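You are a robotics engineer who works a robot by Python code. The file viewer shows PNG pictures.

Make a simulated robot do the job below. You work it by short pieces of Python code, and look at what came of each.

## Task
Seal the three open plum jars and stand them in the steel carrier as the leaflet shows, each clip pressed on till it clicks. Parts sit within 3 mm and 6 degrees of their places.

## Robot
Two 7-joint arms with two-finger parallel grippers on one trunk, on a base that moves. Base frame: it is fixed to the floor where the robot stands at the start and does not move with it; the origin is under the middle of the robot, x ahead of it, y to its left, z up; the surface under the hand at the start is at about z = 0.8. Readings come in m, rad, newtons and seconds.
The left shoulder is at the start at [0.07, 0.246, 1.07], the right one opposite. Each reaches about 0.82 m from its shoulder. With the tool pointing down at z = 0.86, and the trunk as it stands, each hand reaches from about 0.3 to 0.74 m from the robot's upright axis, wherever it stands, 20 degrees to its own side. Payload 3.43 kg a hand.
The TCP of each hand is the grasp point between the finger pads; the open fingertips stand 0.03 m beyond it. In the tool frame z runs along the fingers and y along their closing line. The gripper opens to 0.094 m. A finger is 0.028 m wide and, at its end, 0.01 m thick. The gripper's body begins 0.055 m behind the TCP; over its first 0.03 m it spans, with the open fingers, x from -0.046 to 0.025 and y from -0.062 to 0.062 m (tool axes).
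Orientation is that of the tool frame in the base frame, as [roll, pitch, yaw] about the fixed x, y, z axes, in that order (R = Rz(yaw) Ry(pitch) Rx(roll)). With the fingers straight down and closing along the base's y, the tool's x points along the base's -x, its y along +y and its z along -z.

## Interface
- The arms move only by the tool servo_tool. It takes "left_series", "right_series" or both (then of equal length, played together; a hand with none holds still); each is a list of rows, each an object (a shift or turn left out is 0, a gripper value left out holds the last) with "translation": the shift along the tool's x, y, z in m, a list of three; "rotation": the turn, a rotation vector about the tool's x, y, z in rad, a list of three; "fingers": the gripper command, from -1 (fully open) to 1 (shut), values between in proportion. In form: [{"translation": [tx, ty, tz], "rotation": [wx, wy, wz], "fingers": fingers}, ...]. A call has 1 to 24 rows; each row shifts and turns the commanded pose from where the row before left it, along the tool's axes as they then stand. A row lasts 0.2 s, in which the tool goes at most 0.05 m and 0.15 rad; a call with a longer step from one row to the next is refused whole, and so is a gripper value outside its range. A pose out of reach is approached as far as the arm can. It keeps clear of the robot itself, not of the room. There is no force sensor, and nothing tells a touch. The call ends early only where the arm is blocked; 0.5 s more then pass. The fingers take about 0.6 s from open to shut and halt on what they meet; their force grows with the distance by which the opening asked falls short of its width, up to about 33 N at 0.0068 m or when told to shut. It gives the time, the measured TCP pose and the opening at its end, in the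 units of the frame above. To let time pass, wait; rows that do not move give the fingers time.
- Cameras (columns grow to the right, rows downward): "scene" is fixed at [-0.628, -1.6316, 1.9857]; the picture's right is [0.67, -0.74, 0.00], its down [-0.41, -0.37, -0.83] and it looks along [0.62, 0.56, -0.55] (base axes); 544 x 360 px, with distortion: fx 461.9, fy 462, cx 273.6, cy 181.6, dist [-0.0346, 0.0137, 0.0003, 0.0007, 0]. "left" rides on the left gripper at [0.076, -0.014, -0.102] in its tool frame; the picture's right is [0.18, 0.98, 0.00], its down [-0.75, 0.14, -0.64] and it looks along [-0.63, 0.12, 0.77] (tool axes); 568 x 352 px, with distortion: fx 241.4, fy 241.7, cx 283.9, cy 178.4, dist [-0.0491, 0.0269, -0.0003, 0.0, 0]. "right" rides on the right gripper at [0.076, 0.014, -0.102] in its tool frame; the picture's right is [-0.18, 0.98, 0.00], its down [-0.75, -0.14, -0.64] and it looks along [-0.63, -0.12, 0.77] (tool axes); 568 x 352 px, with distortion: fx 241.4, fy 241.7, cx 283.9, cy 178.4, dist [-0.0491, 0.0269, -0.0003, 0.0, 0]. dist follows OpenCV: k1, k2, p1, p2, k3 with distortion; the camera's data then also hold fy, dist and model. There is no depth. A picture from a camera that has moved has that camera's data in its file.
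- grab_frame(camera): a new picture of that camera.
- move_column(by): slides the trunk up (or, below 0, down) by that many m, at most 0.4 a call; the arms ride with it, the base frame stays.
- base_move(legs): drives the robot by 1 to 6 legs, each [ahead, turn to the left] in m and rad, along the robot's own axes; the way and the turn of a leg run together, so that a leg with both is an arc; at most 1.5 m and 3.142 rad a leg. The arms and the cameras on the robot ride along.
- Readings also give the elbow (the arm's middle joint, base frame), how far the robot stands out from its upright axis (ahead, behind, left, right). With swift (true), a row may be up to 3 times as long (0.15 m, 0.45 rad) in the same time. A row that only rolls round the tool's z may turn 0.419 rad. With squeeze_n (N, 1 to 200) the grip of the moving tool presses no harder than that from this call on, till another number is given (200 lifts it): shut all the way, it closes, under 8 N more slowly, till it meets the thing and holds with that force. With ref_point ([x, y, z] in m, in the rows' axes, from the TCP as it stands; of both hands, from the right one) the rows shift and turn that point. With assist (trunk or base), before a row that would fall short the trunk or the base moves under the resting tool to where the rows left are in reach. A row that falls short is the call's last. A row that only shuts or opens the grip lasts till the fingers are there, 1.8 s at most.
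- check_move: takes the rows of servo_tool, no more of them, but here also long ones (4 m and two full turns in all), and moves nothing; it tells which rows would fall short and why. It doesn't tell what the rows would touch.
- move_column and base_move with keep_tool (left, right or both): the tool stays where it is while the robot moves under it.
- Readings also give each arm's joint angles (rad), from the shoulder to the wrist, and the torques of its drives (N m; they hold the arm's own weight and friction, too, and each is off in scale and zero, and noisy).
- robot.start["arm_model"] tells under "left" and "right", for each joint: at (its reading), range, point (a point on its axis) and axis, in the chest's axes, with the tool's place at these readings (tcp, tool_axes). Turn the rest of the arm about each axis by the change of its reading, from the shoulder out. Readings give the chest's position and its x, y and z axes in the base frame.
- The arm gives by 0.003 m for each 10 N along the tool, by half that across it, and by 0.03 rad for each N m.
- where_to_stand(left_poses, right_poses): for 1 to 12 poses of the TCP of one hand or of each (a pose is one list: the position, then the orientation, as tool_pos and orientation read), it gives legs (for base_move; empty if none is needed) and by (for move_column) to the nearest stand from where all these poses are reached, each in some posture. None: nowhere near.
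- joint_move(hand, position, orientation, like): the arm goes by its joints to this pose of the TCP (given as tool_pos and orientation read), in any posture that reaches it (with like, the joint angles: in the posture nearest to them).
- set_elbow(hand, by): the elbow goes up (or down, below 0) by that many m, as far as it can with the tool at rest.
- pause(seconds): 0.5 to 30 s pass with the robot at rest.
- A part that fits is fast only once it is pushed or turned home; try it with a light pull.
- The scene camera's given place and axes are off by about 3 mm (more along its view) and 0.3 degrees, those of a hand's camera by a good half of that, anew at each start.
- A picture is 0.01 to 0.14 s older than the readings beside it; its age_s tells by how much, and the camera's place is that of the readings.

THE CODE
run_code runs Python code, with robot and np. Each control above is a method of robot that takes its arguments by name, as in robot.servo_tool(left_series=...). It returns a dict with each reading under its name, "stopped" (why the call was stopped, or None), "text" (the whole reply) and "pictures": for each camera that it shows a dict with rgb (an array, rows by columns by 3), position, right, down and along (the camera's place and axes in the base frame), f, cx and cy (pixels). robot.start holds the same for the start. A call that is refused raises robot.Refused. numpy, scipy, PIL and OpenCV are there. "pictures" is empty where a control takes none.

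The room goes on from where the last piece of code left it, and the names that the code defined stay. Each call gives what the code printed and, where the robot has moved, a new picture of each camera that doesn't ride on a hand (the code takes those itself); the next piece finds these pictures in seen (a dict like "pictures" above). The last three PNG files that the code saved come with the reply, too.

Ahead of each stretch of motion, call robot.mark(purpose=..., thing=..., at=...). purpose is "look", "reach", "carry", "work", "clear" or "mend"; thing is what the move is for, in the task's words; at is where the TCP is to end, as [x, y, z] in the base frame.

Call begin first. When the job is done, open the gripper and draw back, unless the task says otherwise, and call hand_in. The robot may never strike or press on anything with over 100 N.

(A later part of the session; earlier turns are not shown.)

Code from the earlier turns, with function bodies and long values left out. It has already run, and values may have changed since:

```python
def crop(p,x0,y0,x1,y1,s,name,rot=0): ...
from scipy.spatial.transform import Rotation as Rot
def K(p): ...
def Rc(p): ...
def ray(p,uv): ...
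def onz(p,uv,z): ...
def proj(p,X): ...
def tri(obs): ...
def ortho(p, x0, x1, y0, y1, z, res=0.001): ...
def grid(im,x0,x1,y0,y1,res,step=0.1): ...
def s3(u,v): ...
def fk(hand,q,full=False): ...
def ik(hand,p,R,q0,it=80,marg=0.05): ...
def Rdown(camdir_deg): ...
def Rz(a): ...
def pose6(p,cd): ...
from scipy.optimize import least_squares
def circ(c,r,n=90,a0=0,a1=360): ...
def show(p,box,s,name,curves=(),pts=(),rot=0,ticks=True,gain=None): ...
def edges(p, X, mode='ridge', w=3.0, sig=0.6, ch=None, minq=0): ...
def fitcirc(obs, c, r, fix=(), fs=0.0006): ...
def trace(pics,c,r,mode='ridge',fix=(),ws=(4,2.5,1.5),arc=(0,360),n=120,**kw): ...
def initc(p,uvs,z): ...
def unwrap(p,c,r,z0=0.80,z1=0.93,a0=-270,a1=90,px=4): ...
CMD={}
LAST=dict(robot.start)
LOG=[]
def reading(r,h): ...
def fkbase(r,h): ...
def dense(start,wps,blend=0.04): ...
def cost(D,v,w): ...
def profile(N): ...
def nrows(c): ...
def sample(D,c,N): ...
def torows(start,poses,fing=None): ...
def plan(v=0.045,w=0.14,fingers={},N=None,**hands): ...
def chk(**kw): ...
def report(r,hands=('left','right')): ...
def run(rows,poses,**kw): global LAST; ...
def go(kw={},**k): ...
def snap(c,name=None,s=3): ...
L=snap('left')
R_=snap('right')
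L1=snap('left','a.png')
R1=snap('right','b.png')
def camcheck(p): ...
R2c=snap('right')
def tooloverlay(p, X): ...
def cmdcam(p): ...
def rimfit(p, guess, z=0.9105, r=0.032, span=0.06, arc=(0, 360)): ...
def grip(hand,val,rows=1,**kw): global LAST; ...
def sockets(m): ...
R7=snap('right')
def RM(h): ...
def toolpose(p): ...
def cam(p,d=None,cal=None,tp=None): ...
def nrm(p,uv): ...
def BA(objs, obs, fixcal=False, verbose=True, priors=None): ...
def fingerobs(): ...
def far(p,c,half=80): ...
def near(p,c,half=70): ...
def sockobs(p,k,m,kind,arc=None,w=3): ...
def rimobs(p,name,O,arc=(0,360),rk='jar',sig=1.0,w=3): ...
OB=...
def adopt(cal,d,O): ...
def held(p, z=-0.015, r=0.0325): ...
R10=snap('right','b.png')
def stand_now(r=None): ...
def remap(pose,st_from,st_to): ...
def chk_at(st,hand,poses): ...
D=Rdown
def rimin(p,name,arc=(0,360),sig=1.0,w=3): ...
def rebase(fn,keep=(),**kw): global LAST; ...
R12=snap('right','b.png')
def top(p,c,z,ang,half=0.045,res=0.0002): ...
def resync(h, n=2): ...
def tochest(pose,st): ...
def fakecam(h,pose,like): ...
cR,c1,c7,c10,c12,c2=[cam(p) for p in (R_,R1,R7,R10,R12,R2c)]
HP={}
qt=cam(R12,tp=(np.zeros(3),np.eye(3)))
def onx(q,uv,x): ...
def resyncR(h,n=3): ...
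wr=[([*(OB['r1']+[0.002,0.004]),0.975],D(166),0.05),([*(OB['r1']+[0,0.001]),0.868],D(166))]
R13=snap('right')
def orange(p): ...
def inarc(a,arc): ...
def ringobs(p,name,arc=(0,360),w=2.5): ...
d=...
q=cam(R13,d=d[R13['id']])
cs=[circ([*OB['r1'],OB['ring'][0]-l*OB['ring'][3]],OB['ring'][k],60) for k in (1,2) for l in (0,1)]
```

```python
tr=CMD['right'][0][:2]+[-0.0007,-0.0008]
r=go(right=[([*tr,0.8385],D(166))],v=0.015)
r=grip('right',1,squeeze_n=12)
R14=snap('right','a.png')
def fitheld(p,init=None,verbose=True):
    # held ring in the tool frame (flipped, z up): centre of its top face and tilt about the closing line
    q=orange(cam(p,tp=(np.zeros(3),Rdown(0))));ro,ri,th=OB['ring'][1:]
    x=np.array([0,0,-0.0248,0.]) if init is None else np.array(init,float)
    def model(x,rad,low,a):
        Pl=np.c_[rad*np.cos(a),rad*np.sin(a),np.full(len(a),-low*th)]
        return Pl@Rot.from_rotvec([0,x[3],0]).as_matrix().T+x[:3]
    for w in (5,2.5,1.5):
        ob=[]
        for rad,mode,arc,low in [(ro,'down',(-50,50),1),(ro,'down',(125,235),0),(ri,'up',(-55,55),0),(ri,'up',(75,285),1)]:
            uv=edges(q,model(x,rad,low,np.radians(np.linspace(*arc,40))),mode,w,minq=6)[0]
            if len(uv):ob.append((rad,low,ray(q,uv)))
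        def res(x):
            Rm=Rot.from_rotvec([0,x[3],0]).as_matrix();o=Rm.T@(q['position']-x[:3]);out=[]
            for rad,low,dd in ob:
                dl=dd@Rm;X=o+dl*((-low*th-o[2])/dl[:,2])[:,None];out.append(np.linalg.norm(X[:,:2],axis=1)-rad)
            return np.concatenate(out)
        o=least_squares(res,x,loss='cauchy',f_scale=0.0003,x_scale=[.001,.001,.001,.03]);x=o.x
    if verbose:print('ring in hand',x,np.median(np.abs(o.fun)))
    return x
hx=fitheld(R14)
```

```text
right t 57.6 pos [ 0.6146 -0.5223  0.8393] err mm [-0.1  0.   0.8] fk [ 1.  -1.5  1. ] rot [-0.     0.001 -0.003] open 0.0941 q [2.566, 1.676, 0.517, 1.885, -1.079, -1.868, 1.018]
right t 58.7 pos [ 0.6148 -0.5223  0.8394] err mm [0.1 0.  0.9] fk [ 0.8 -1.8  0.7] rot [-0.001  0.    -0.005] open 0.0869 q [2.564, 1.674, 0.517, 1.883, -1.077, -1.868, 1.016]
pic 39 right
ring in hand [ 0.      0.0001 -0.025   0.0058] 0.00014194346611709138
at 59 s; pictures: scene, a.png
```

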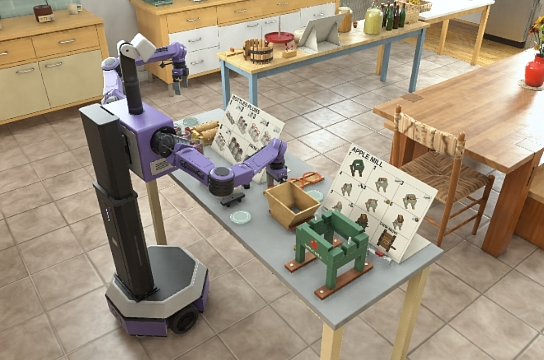

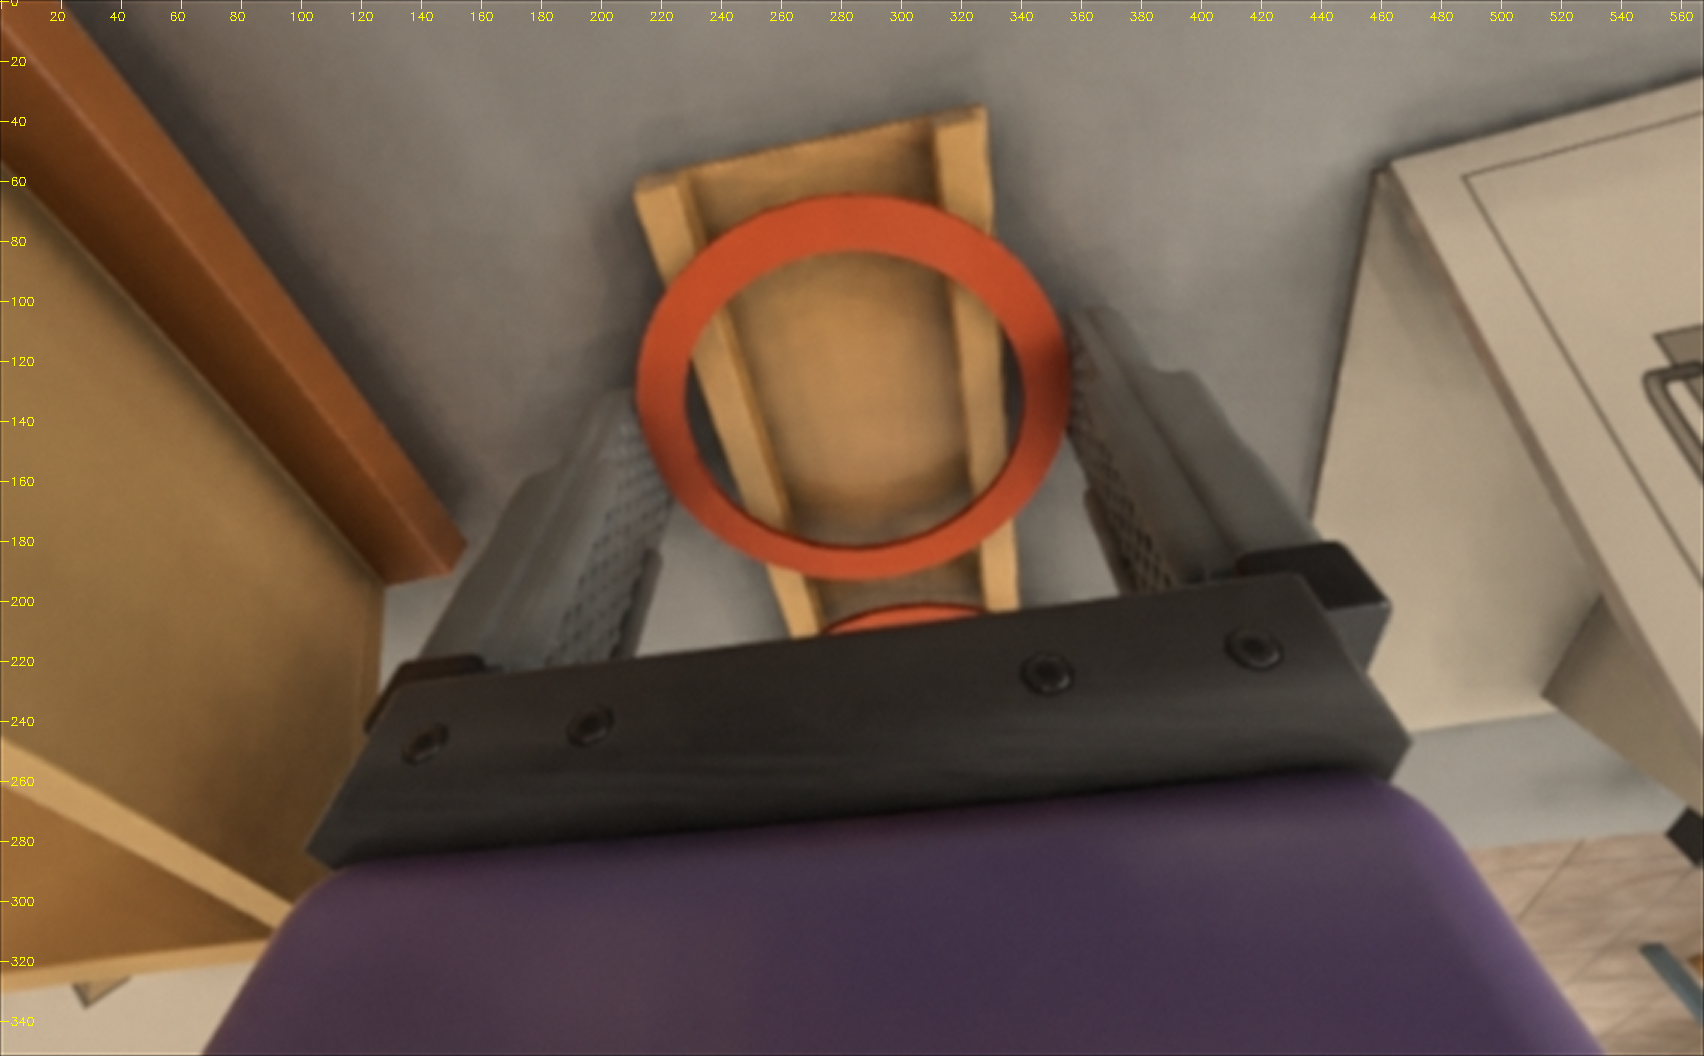

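```python
OB['JL']=np.array([0.5755,0.1478]);OB['jarin']=np.array([0.9168])
def hover_pts(p0,cd0,J,cd1,zh=0.957,zt=1.0):
    mid=np.array([0.555,-0.32]);f=0.4
    return [([p0[0],p0[1],zt-0.02],D(cd0),0.045),([*mid,zt],D(cd0+(cd1-cd0)*f),0.08),([J[0]-0.003,J[1]-0.012,zt-0.005],D(cd1),0.03),([*J,zh],D(cd1))]
for cd in [225,240,255]:
    chk(right=hover_pts(CMD['right'][0],166,OB['JL'],cd)+[([*OB['JL'],0.937],D(cd))],v=0.05,w=0.15)
robot.mark(purpose='carry',thing='rubber ring',at=[*OB['JL'],0.938])
r=go(right=hover_pts(CMD['right'][0],166,OB['JL'],240),v=0.045)
R15=snap('right');q=cam(R15);hx=fitheld(R15)
print(q['tool'][0],Rot.from_matrix(q['tool'][1]@CMD['right'][1].T).as_rotvec(),r['right_elbow'])
show(q,(180,20,390,215),7,'a.png',[circ([*OB['JL'],0.9168],0.0325)])
L18=snap('left','b.png')
```

```text
19 rows: every row is in reach
19 rows: every row is in reach
19 rows: every row is in reach
right t 63.5 pos [0.5758 0.1479 0.9574] err mm [0.3 0.1 0.4] fk [1.1 0.7 1.2] rot [-0.001  0.005 -0.002] open 0.0869 q [2.133, -0.264, 1.386, 1.466, -0.503, -1.59, 0.942]
pic 40 right
ring in hand [ 0.0002  0.     -0.0246 -0.0091] 0.00019010073361917096
[0.5758 0.1484 0.9584] [-0.0006  0.0045 -0.0011] [0.535, -0.1792, 1.2127]
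pic 41 left
at 63 s; pictures: scene, a.png, b.png
```

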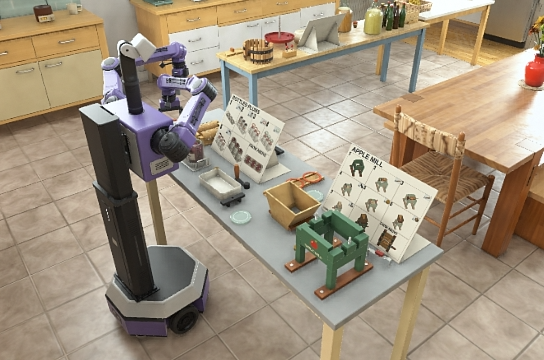

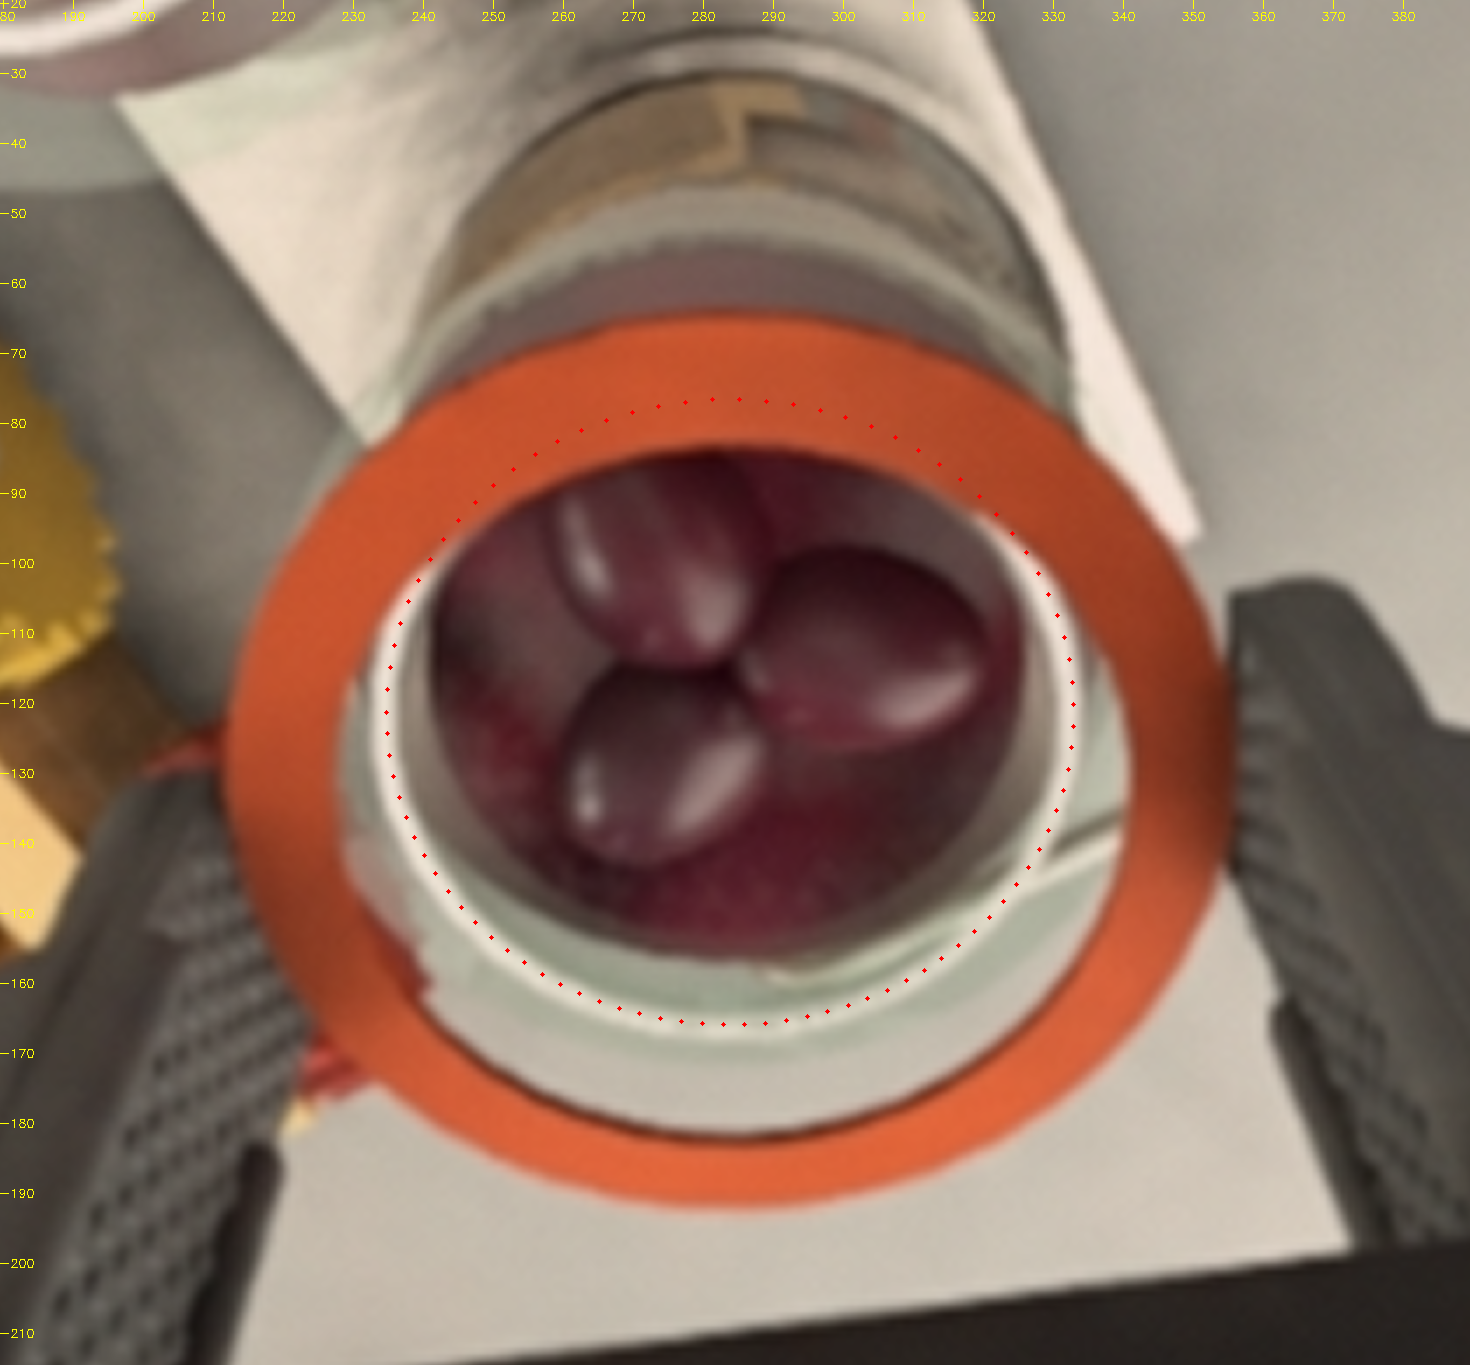

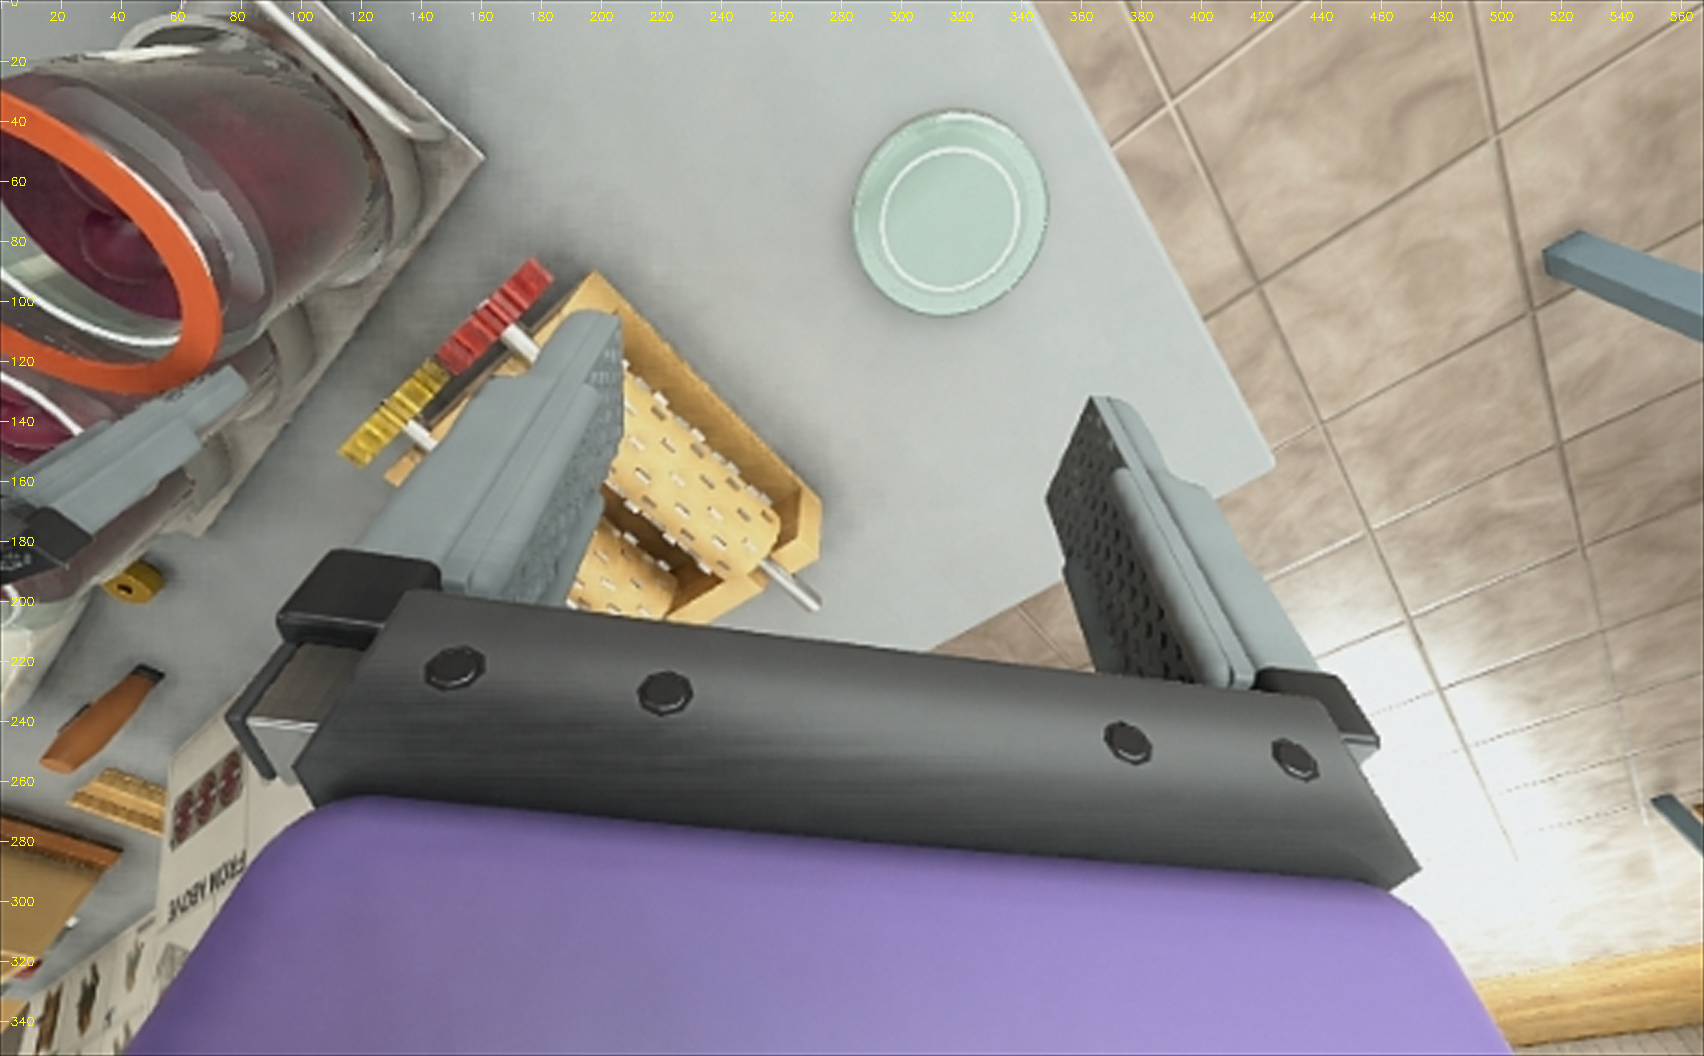

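```python
def relrim(p,J,cd,hx,arc=None):
    q=cam(p);t,Rr=q['tool'];arc=arc or (cd+55,cd+285)
    x,e,o=trace([q],[*J,0.9168],0.0325,ws=(4,2),fix='r',arc=arc,sig=1.0)
    c=t+Rr@[hx[0],-hx[1],-hx[2]]
    print('rim',x,round(e*1e3,2),'held centre',c,'offset mm',np.round((x[:3]-c)*1e3,1));return x[:3]-c
o=relrim(R15,OB['JL'],240,hx)
tj=CMD['right'][0]+o
# ring top ends 4.3 mm under the rim ridge; stop 1.3 mm above that
zt=tj[2]-0.003;print(tj,zt)
r=go(right=[([tj[0],tj[1],CMD['right'][0][2]-0.004],D(240),0.002),([tj[0],tj[1],zt],D(240))],v=0.007)
R16=snap('right');hx=fitheld(R16);o=relrim(R16,OB['JL'],240,hx,(0,360))
show(cam(R16),(180,40,390,215),7,'a.png')
L19=snap('left');show(L19,(0,0,130,170),8,'b.png')
```

```text
rim [0.5761 0.1481 0.9167 0.0325] 0.16 held centre [0.5756 0.1482 0.9338] offset mm [  0.6  -0.1 -17.1]
[0.5761 0.1477 0.9399] 0.9368764935300107
right t 64.7 pos [0.5771 0.1482 0.9408] err mm [1.  0.5 3.9] fk [1.  0.7 3.6] rot [ 0.005  0.011 -0.004] open 0.0869 q [2.096, -0.267, 1.368, 1.473, -0.545, -1.557, 0.937]
pic 42 right
ring in hand [-0.0005  0.0001 -0.0243 -0.0078] 0.00010649011955572718
rim [0.5762 0.1475 0.9168 0.0325] 0.1 held centre [0.5775 0.1485 0.9166] offset mm [-1.3 -0.9  0.2]
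pic 43 left
at 65 s; pictures: scene, a.png, b.png
```

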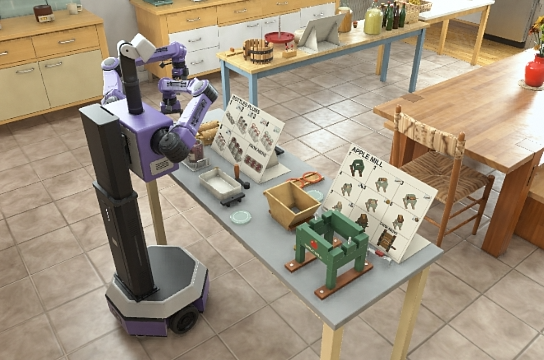

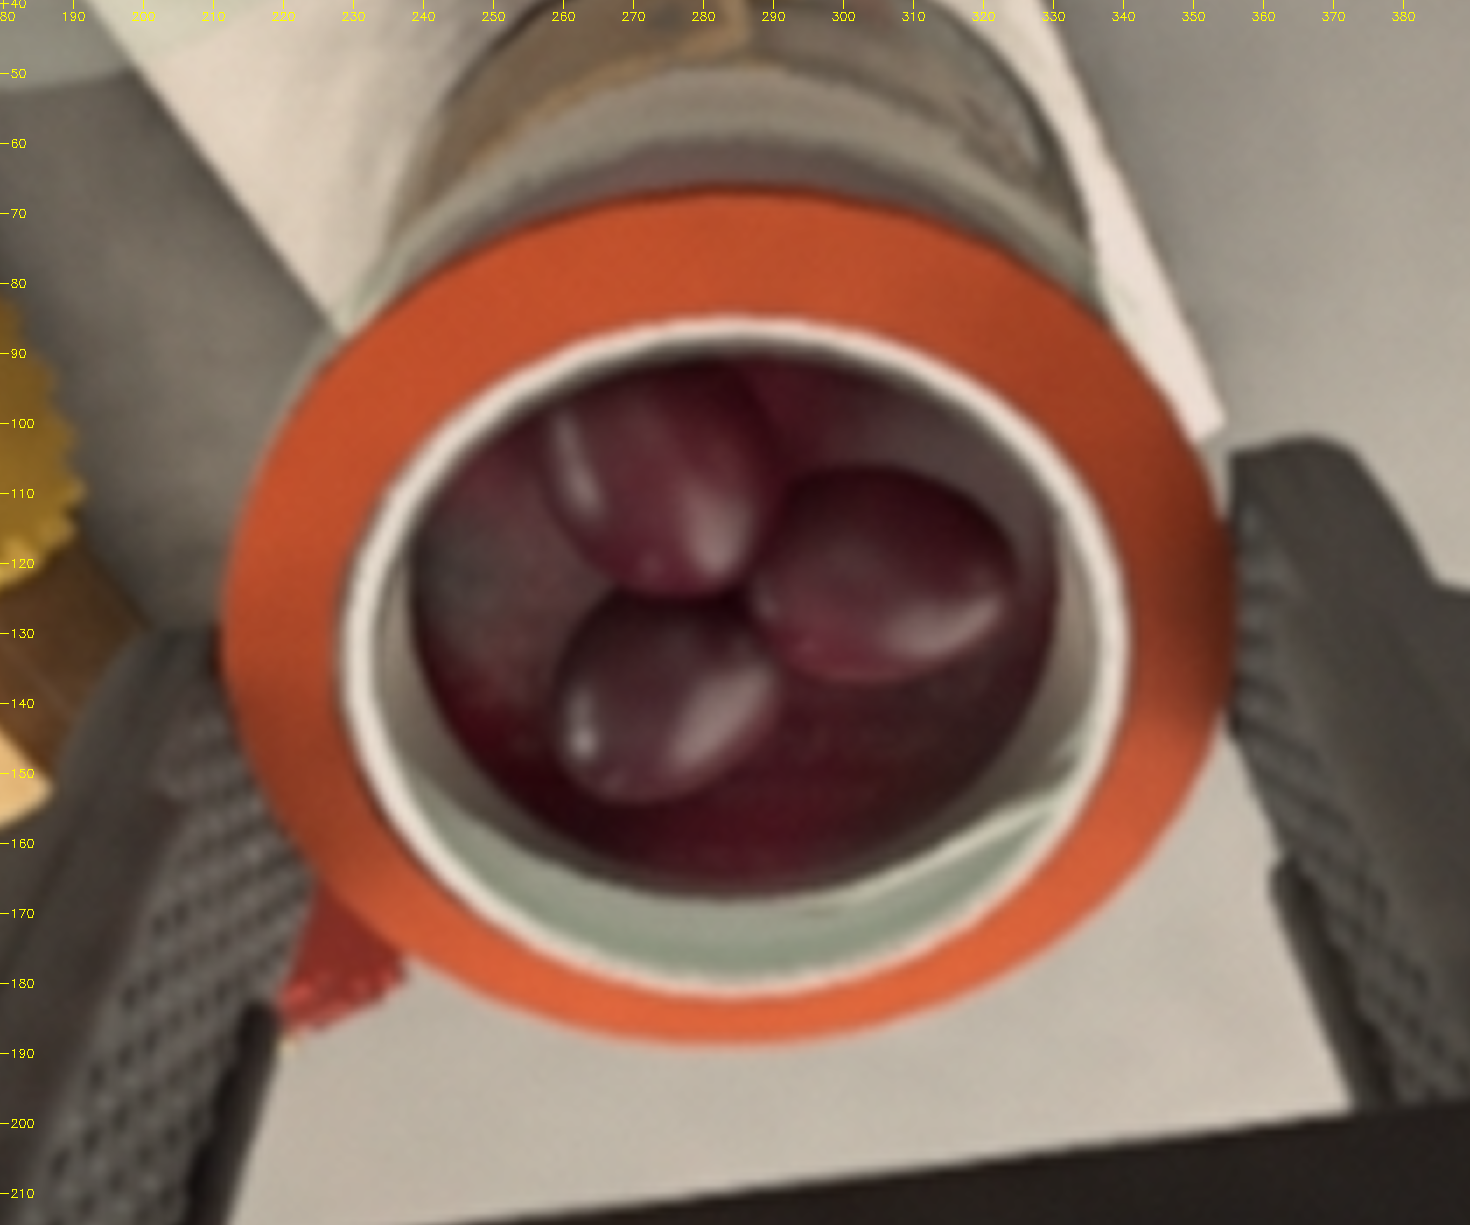

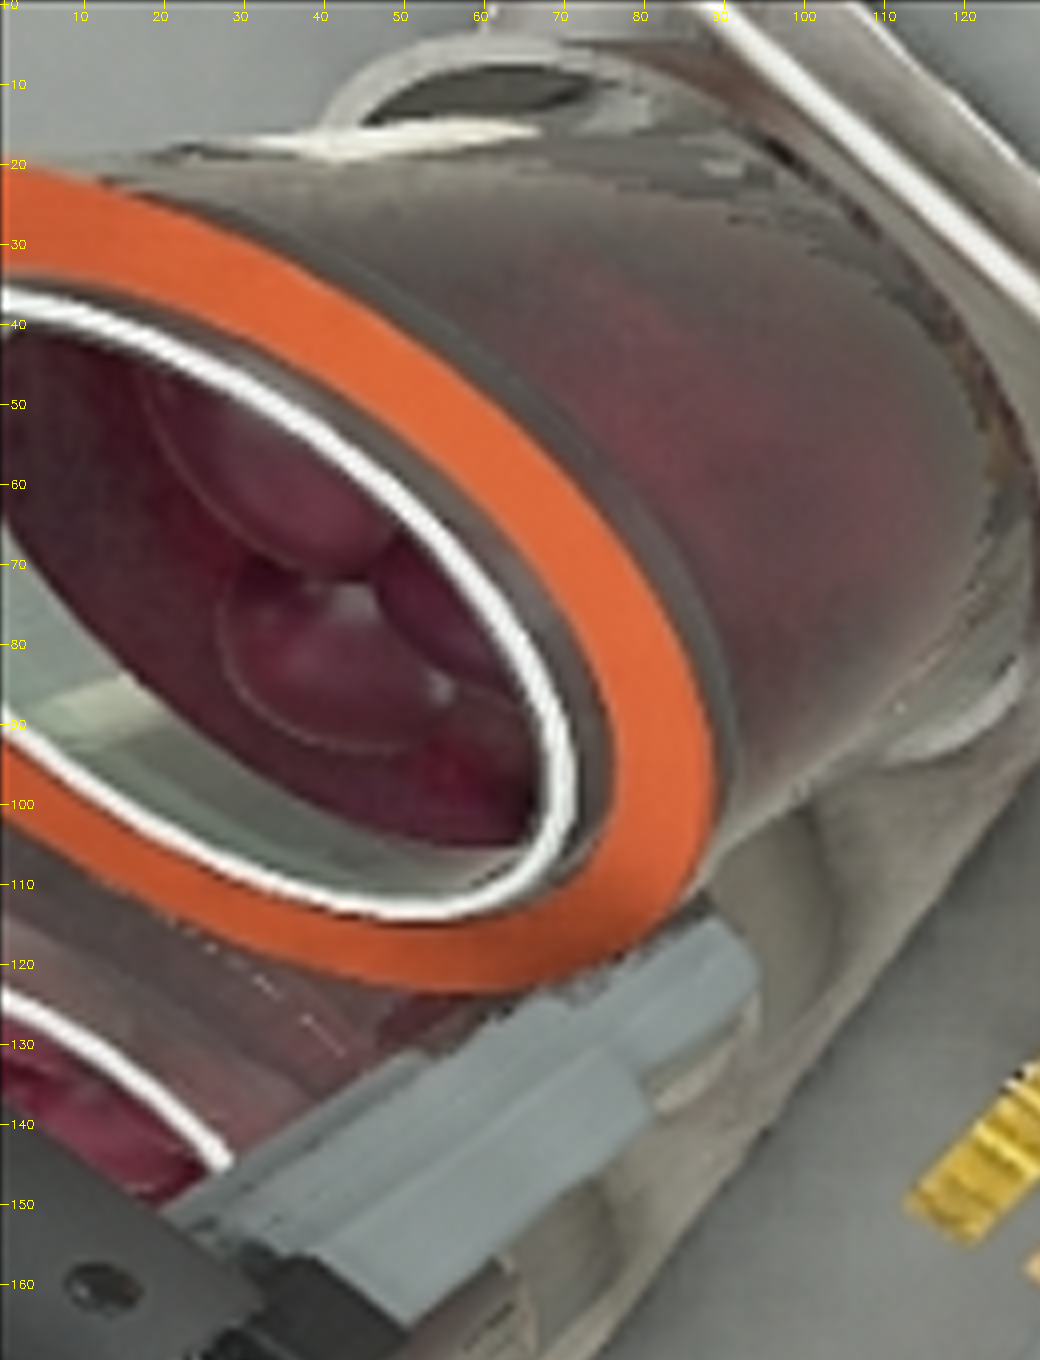

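```python
def fitring(pics,x0,arcs,ws=(4,2,1.5),inner=None):
    # free ring in the world: centre of top face, tilt rx, ry ; outer edge (top edge) only unless inner arcs are given
    ro,ri,th=OB['ring'][1:];x=np.array(x0,float);Q=[orange(cam(p)) for p in pics]
    def model(x,rad,low,a): return np.c_[rad*np.cos(a),rad*np.sin(a),-low*th*np.ones(len(a))]@Rot.from_rotvec([x[3],x[4],0]).as_matrix().T+x[:3]
    for w in ws:
        ob=[]
        for k,q in enumerate(Q):
            for rad,mode,AR in [(ro,'down',arcs[k]),(ri,'up',inner[k] if inner else [])]:
                for arc in AR:
                    for a0 in np.arange(arc[0],arc[1],15):
                        a=np.radians(np.linspace(a0,min(a0+15,arc[1]),7));am=a.mean()
                        facing=np.array([np.cos(am),np.sin(am)])@(q['position'][:2]-x[:2])>rad
                        low=float(facing==(rad==ro))
                        uv=edges(q,model(x,rad,low,a),mode,w,minq=6)[0]
                        if len(uv):ob.append((q['position'],rad,low,ray(q,uv)))
        def res(x):
            Rm=Rot.from_rotvec([x[3],x[4],0]).as_matrix();out=[]
            for pos,rad,low,dd in ob:
                o=Rm.T@(pos-x[:3]);dl=dd@Rm;X=o+dl*((-low*th-o[2])/dl[:,2])[:,None];out.append(np.linalg.norm(X[:,:2],axis=1)-rad)
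            return np.concatenate(out)
        o=least_squares(res,x,loss='cauchy',f_scale=0.0003,x_scale=[.001,.001,.001,.03,.03]);x=o.x
    print('ring',x,'res mm',round(np.median(np.abs(o.fun))*1e3,2));return x,model(x,ro,0,np.radians(np.arange(0,360,5))),model(x,ri,0,np.radians(np.arange(0,360,5)))
x,co,ci=fitring([R16],[0.5772,0.1483,0.9162,-0.08,0.05],[[(0,360)]],inner=[[(170,310)]])
x2,_,_=fitring([R16,L19],x,[[(0,360)],[(-60,110)]],inner=[[(170,310)],[(0,110)]])
print(trace([cam(R16)],[*OB['JL'],0.9168],0.0325,ws=(3,2),fix='r')[:2],trace([cam(L19)],[*OB['JL'],0.9168],0.0325,ws=(3,2),fix='rz',arc=(-80,120))[:2])
show(cam(R16),(200,55,370,200),9,'a.png',[co,ci])
print(LAST['right_joint torques'],LOG[-2][1]['right_joint torques'])
```

```text
ring [ 0.5773  0.1482  0.9155 -0.069   0.0413] res mm 0.15
ring [ 0.5773  0.1476  0.9163 -0.0692  0.0558] res mm 0.16
(array([0.5762, 0.1474, 0.9172, 0.0325]), np.float64(8.870876997636723e-05)) (array([0.5758, 0.1456, 0.9168, 0.0325]), np.float64(0.0002189267415010493))
[6.07, 2.84, 3.57, -2.01, -0.13, -0.16, -0.12] [7.33, 6.44, 5.18, -3.19, -0.05, 0.01, -0.1]
at 65 s; pictures: a.png
```

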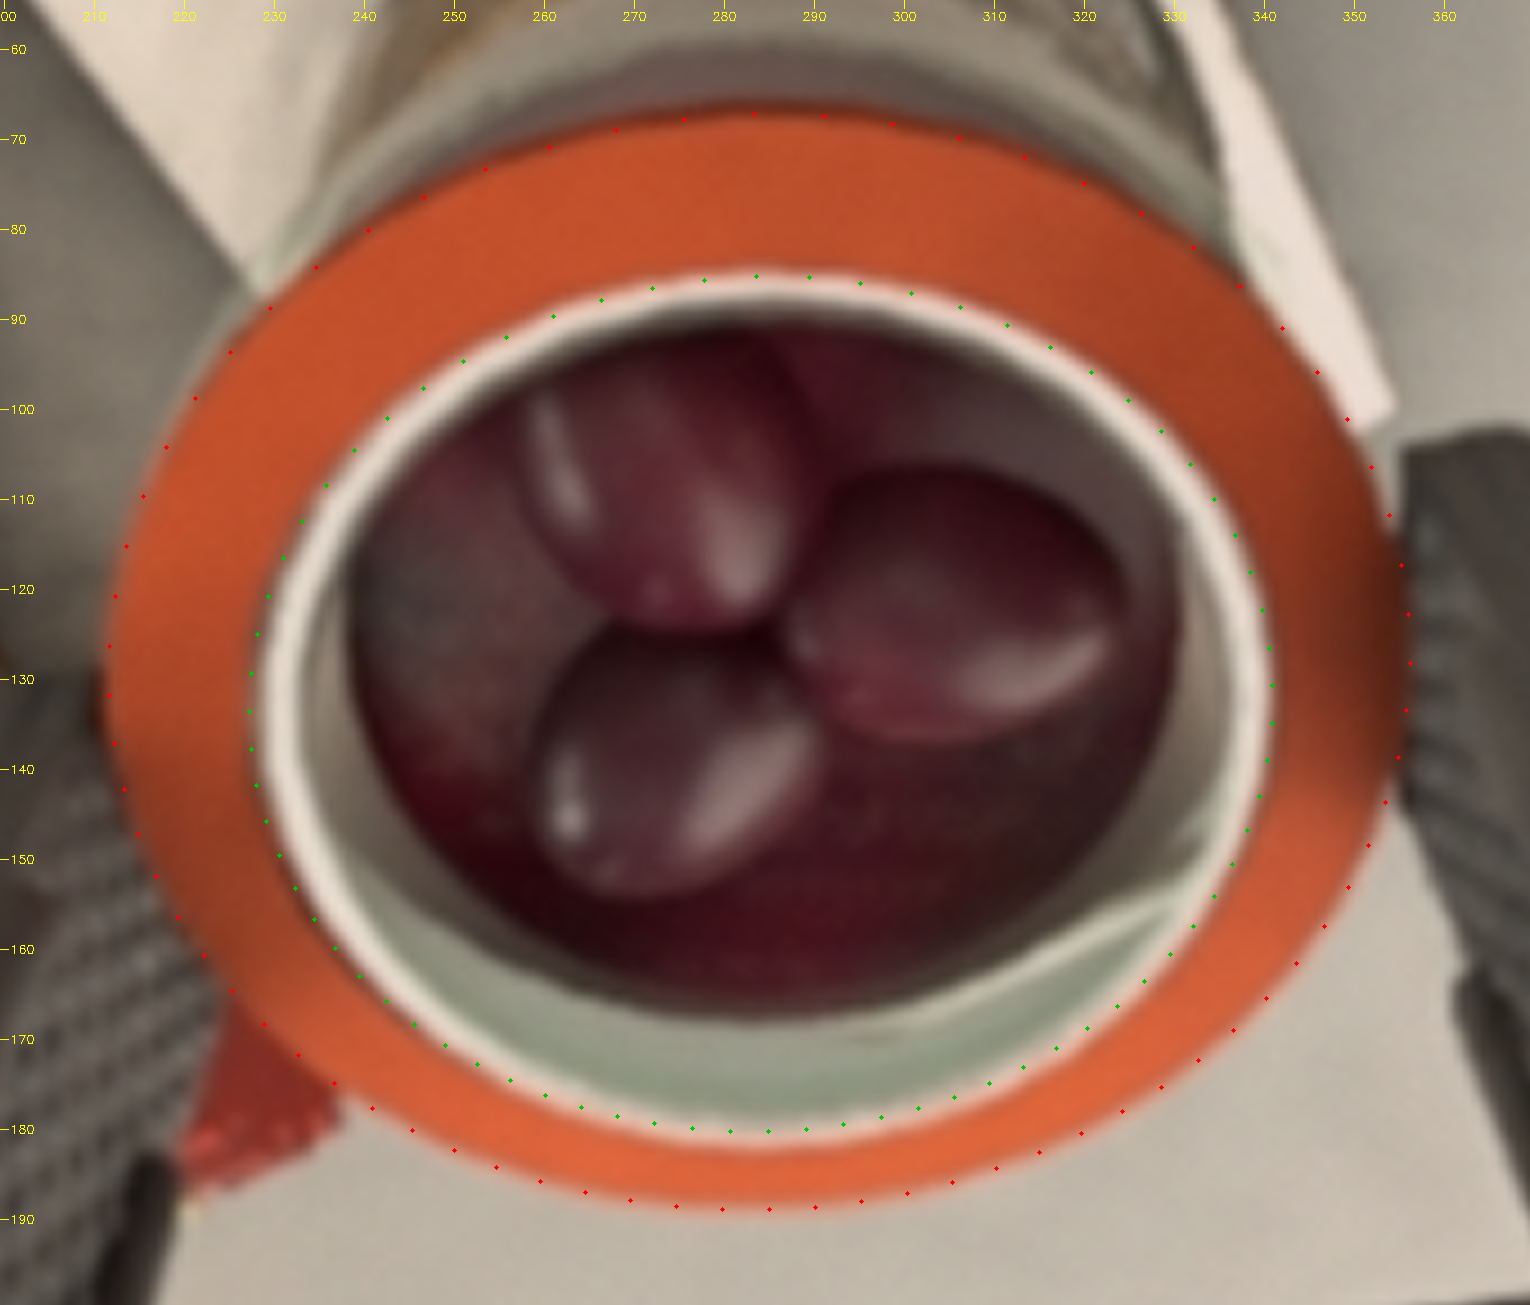

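```python
robot.mark(purpose='mend',thing='rubber ring',at=[*OB['JL'],0.938])
p0=CMD['right'][0].copy()
r=go(right=[(p0+[-0.0003,-0.0003,0.003],D(240),0.001),(p0+[-0.0012,-0.0012,0.003],D(240),0.001),(p0+[-0.0012,-0.0012,0.0005],D(240))],v=0.003)
R17=snap('right')
x,co,ci=fitring([R17],[0.5765,0.1477,0.914,-0.03,0.02],[[(0,360)]],inner=[[(170,310)]])
print(trace([cam(R17)],[*OB['JL'],0.9168],0.0325,ws=(3,2),fix='r')[:2]);print(LAST['right_joint torques'])
show(cam(R17),(200,55,370,200),9,'a.png',[co,ci])
L19=snap('left');show(L19,(0,0,130,170),8,'b.png')
```

```text
right t 65.7 pos [0.5773 0.1481 0.9419] err mm [2.4 1.6 4.5] fk [1.9 1.1 3.9] rot [ 0.01   0.009 -0.009] open 0.0869 q [2.1, -0.26, 1.368, 1.484, -0.546, -1.55, 0.939]
pic 44 right
ring [ 0.5773  0.1479  0.9161 -0.0684  0.0392] res mm 0.15
(array([0.5764, 0.1475, 0.9178, 0.0325]), np.float64(8.336478616115597e-05))
[6.36, 4.4, 3.54, -1.61, -0.15, -0.6, -0.18]
pic 45 left
at 66 s; pictures: scene, a.png, b.png
```

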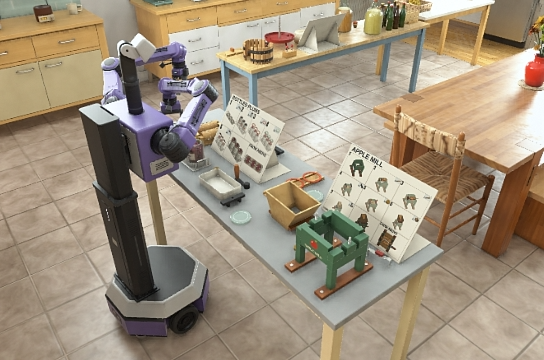

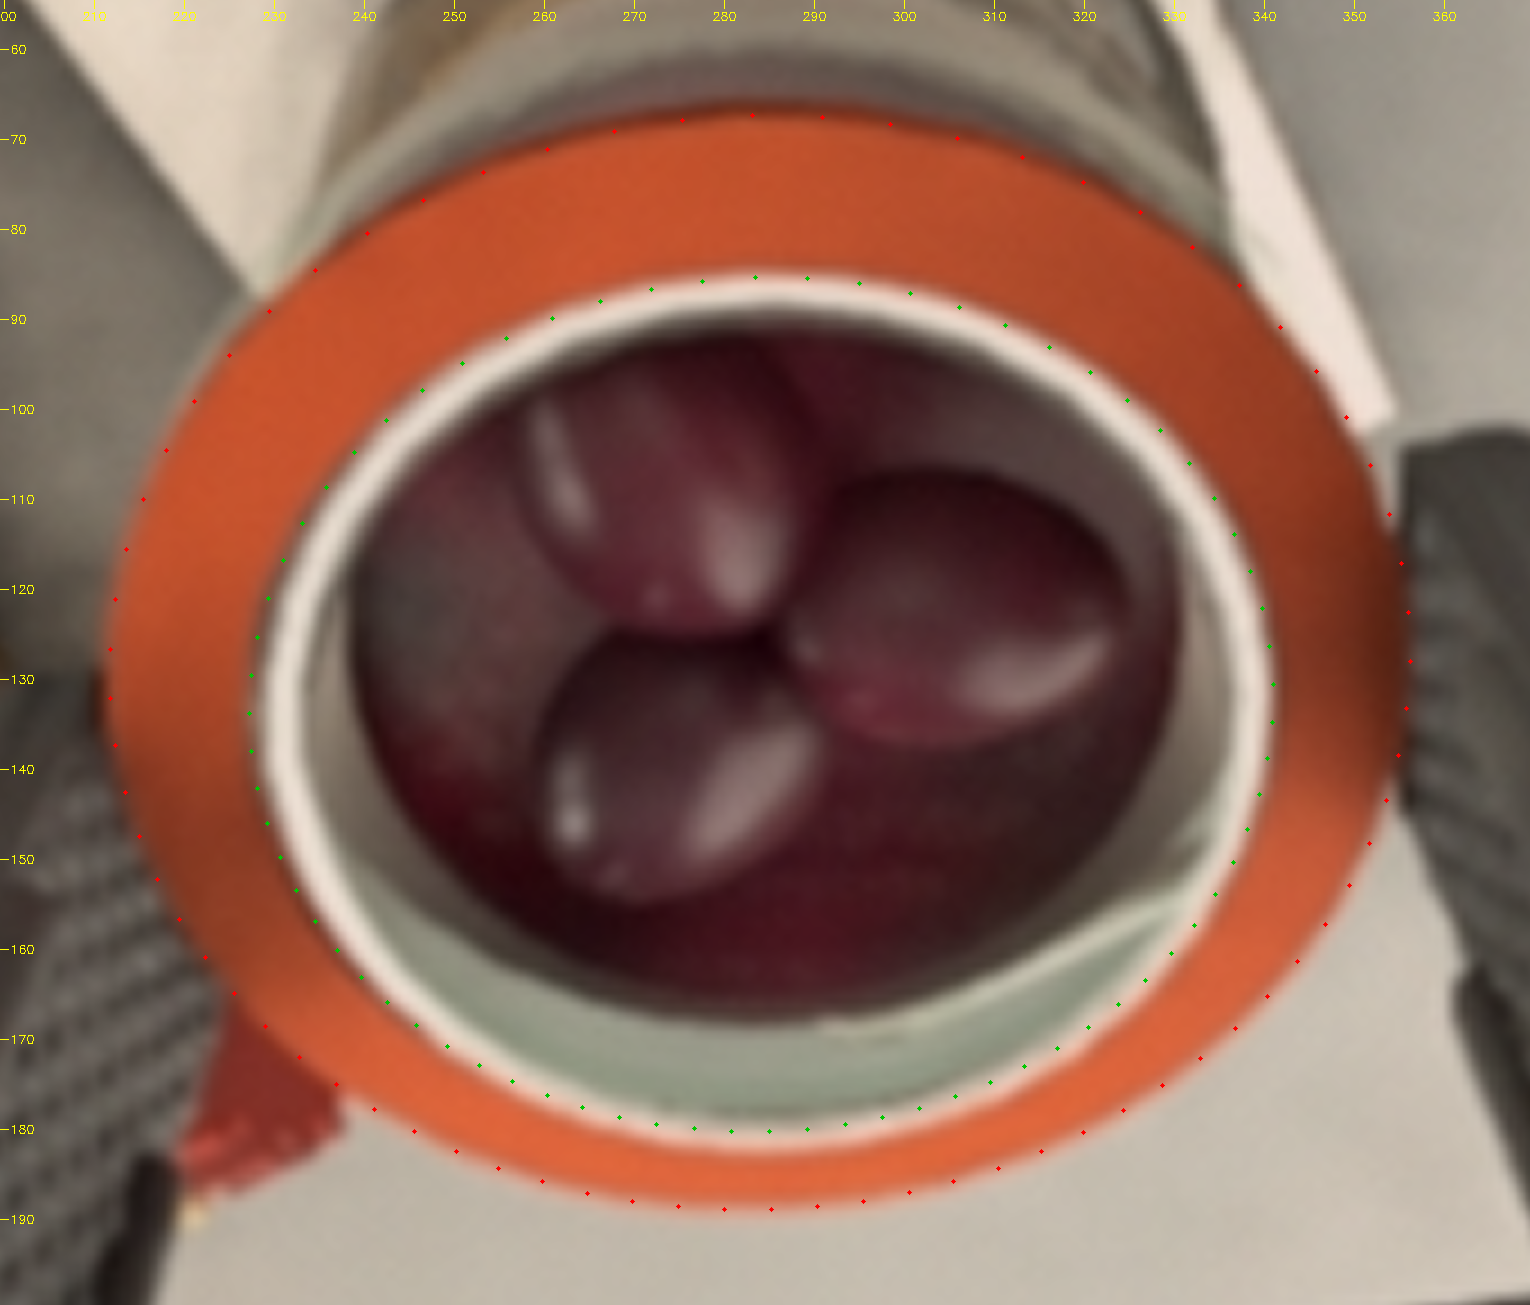

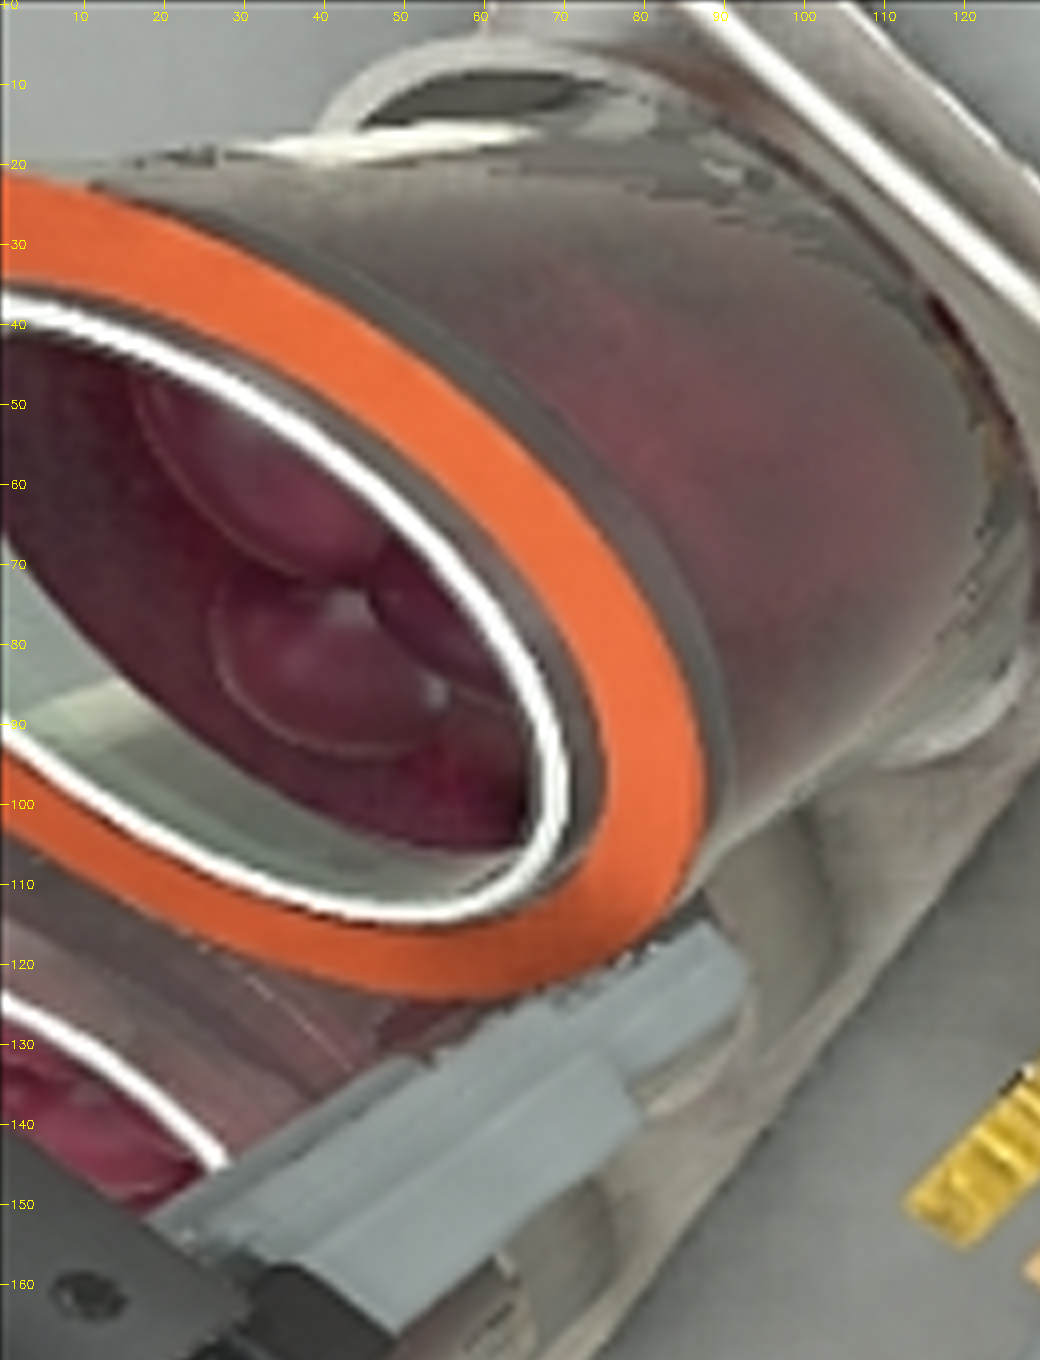

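```python
p0=CMD['right'][0].copy()
r=go(right=[(p0+[0,0,0.006],D(240))],v=0.004)
R18=snap('right')
x,co,ci=fitring([R18],[0.5755,0.147,0.918,-0.07,0.04],[[(0,360)]],inner=[[(170,310)]])
xr=trace([cam(R18)],[*OB['JL'],0.9168],0.0325,ws=(3,2),fix='r',arc=(-50,170))[:2];print(xr);print(LAST['right_joint torques'])
show(cam(R18),(200,55,370,200),9,'a.png',[co,ci,circ(xr[0][:3],0.0325)])
```

```text
right t 66.8 pos [0.5762 0.1472 0.9436] err mm [1.3 0.7 0.2] fk [0.9 1.1 0.1] rot [ 0.002  0.004 -0.004] open 0.0869 q [2.11, -0.265, 1.37, 1.482, -0.538, -1.559, 0.941]
pic 46 right
ring [ 0.5766  0.1475  0.9186 -0.0776  0.0357] res mm 0.14
(array([0.5762, 0.1476, 0.9178, 0.0325]), np.float64(0.00014333213821193444))
[8.03, 5.33, 5.45, -3.38, 0.1, -0.14, -0.09]
at 67 s; pictures: scene, a.png
```

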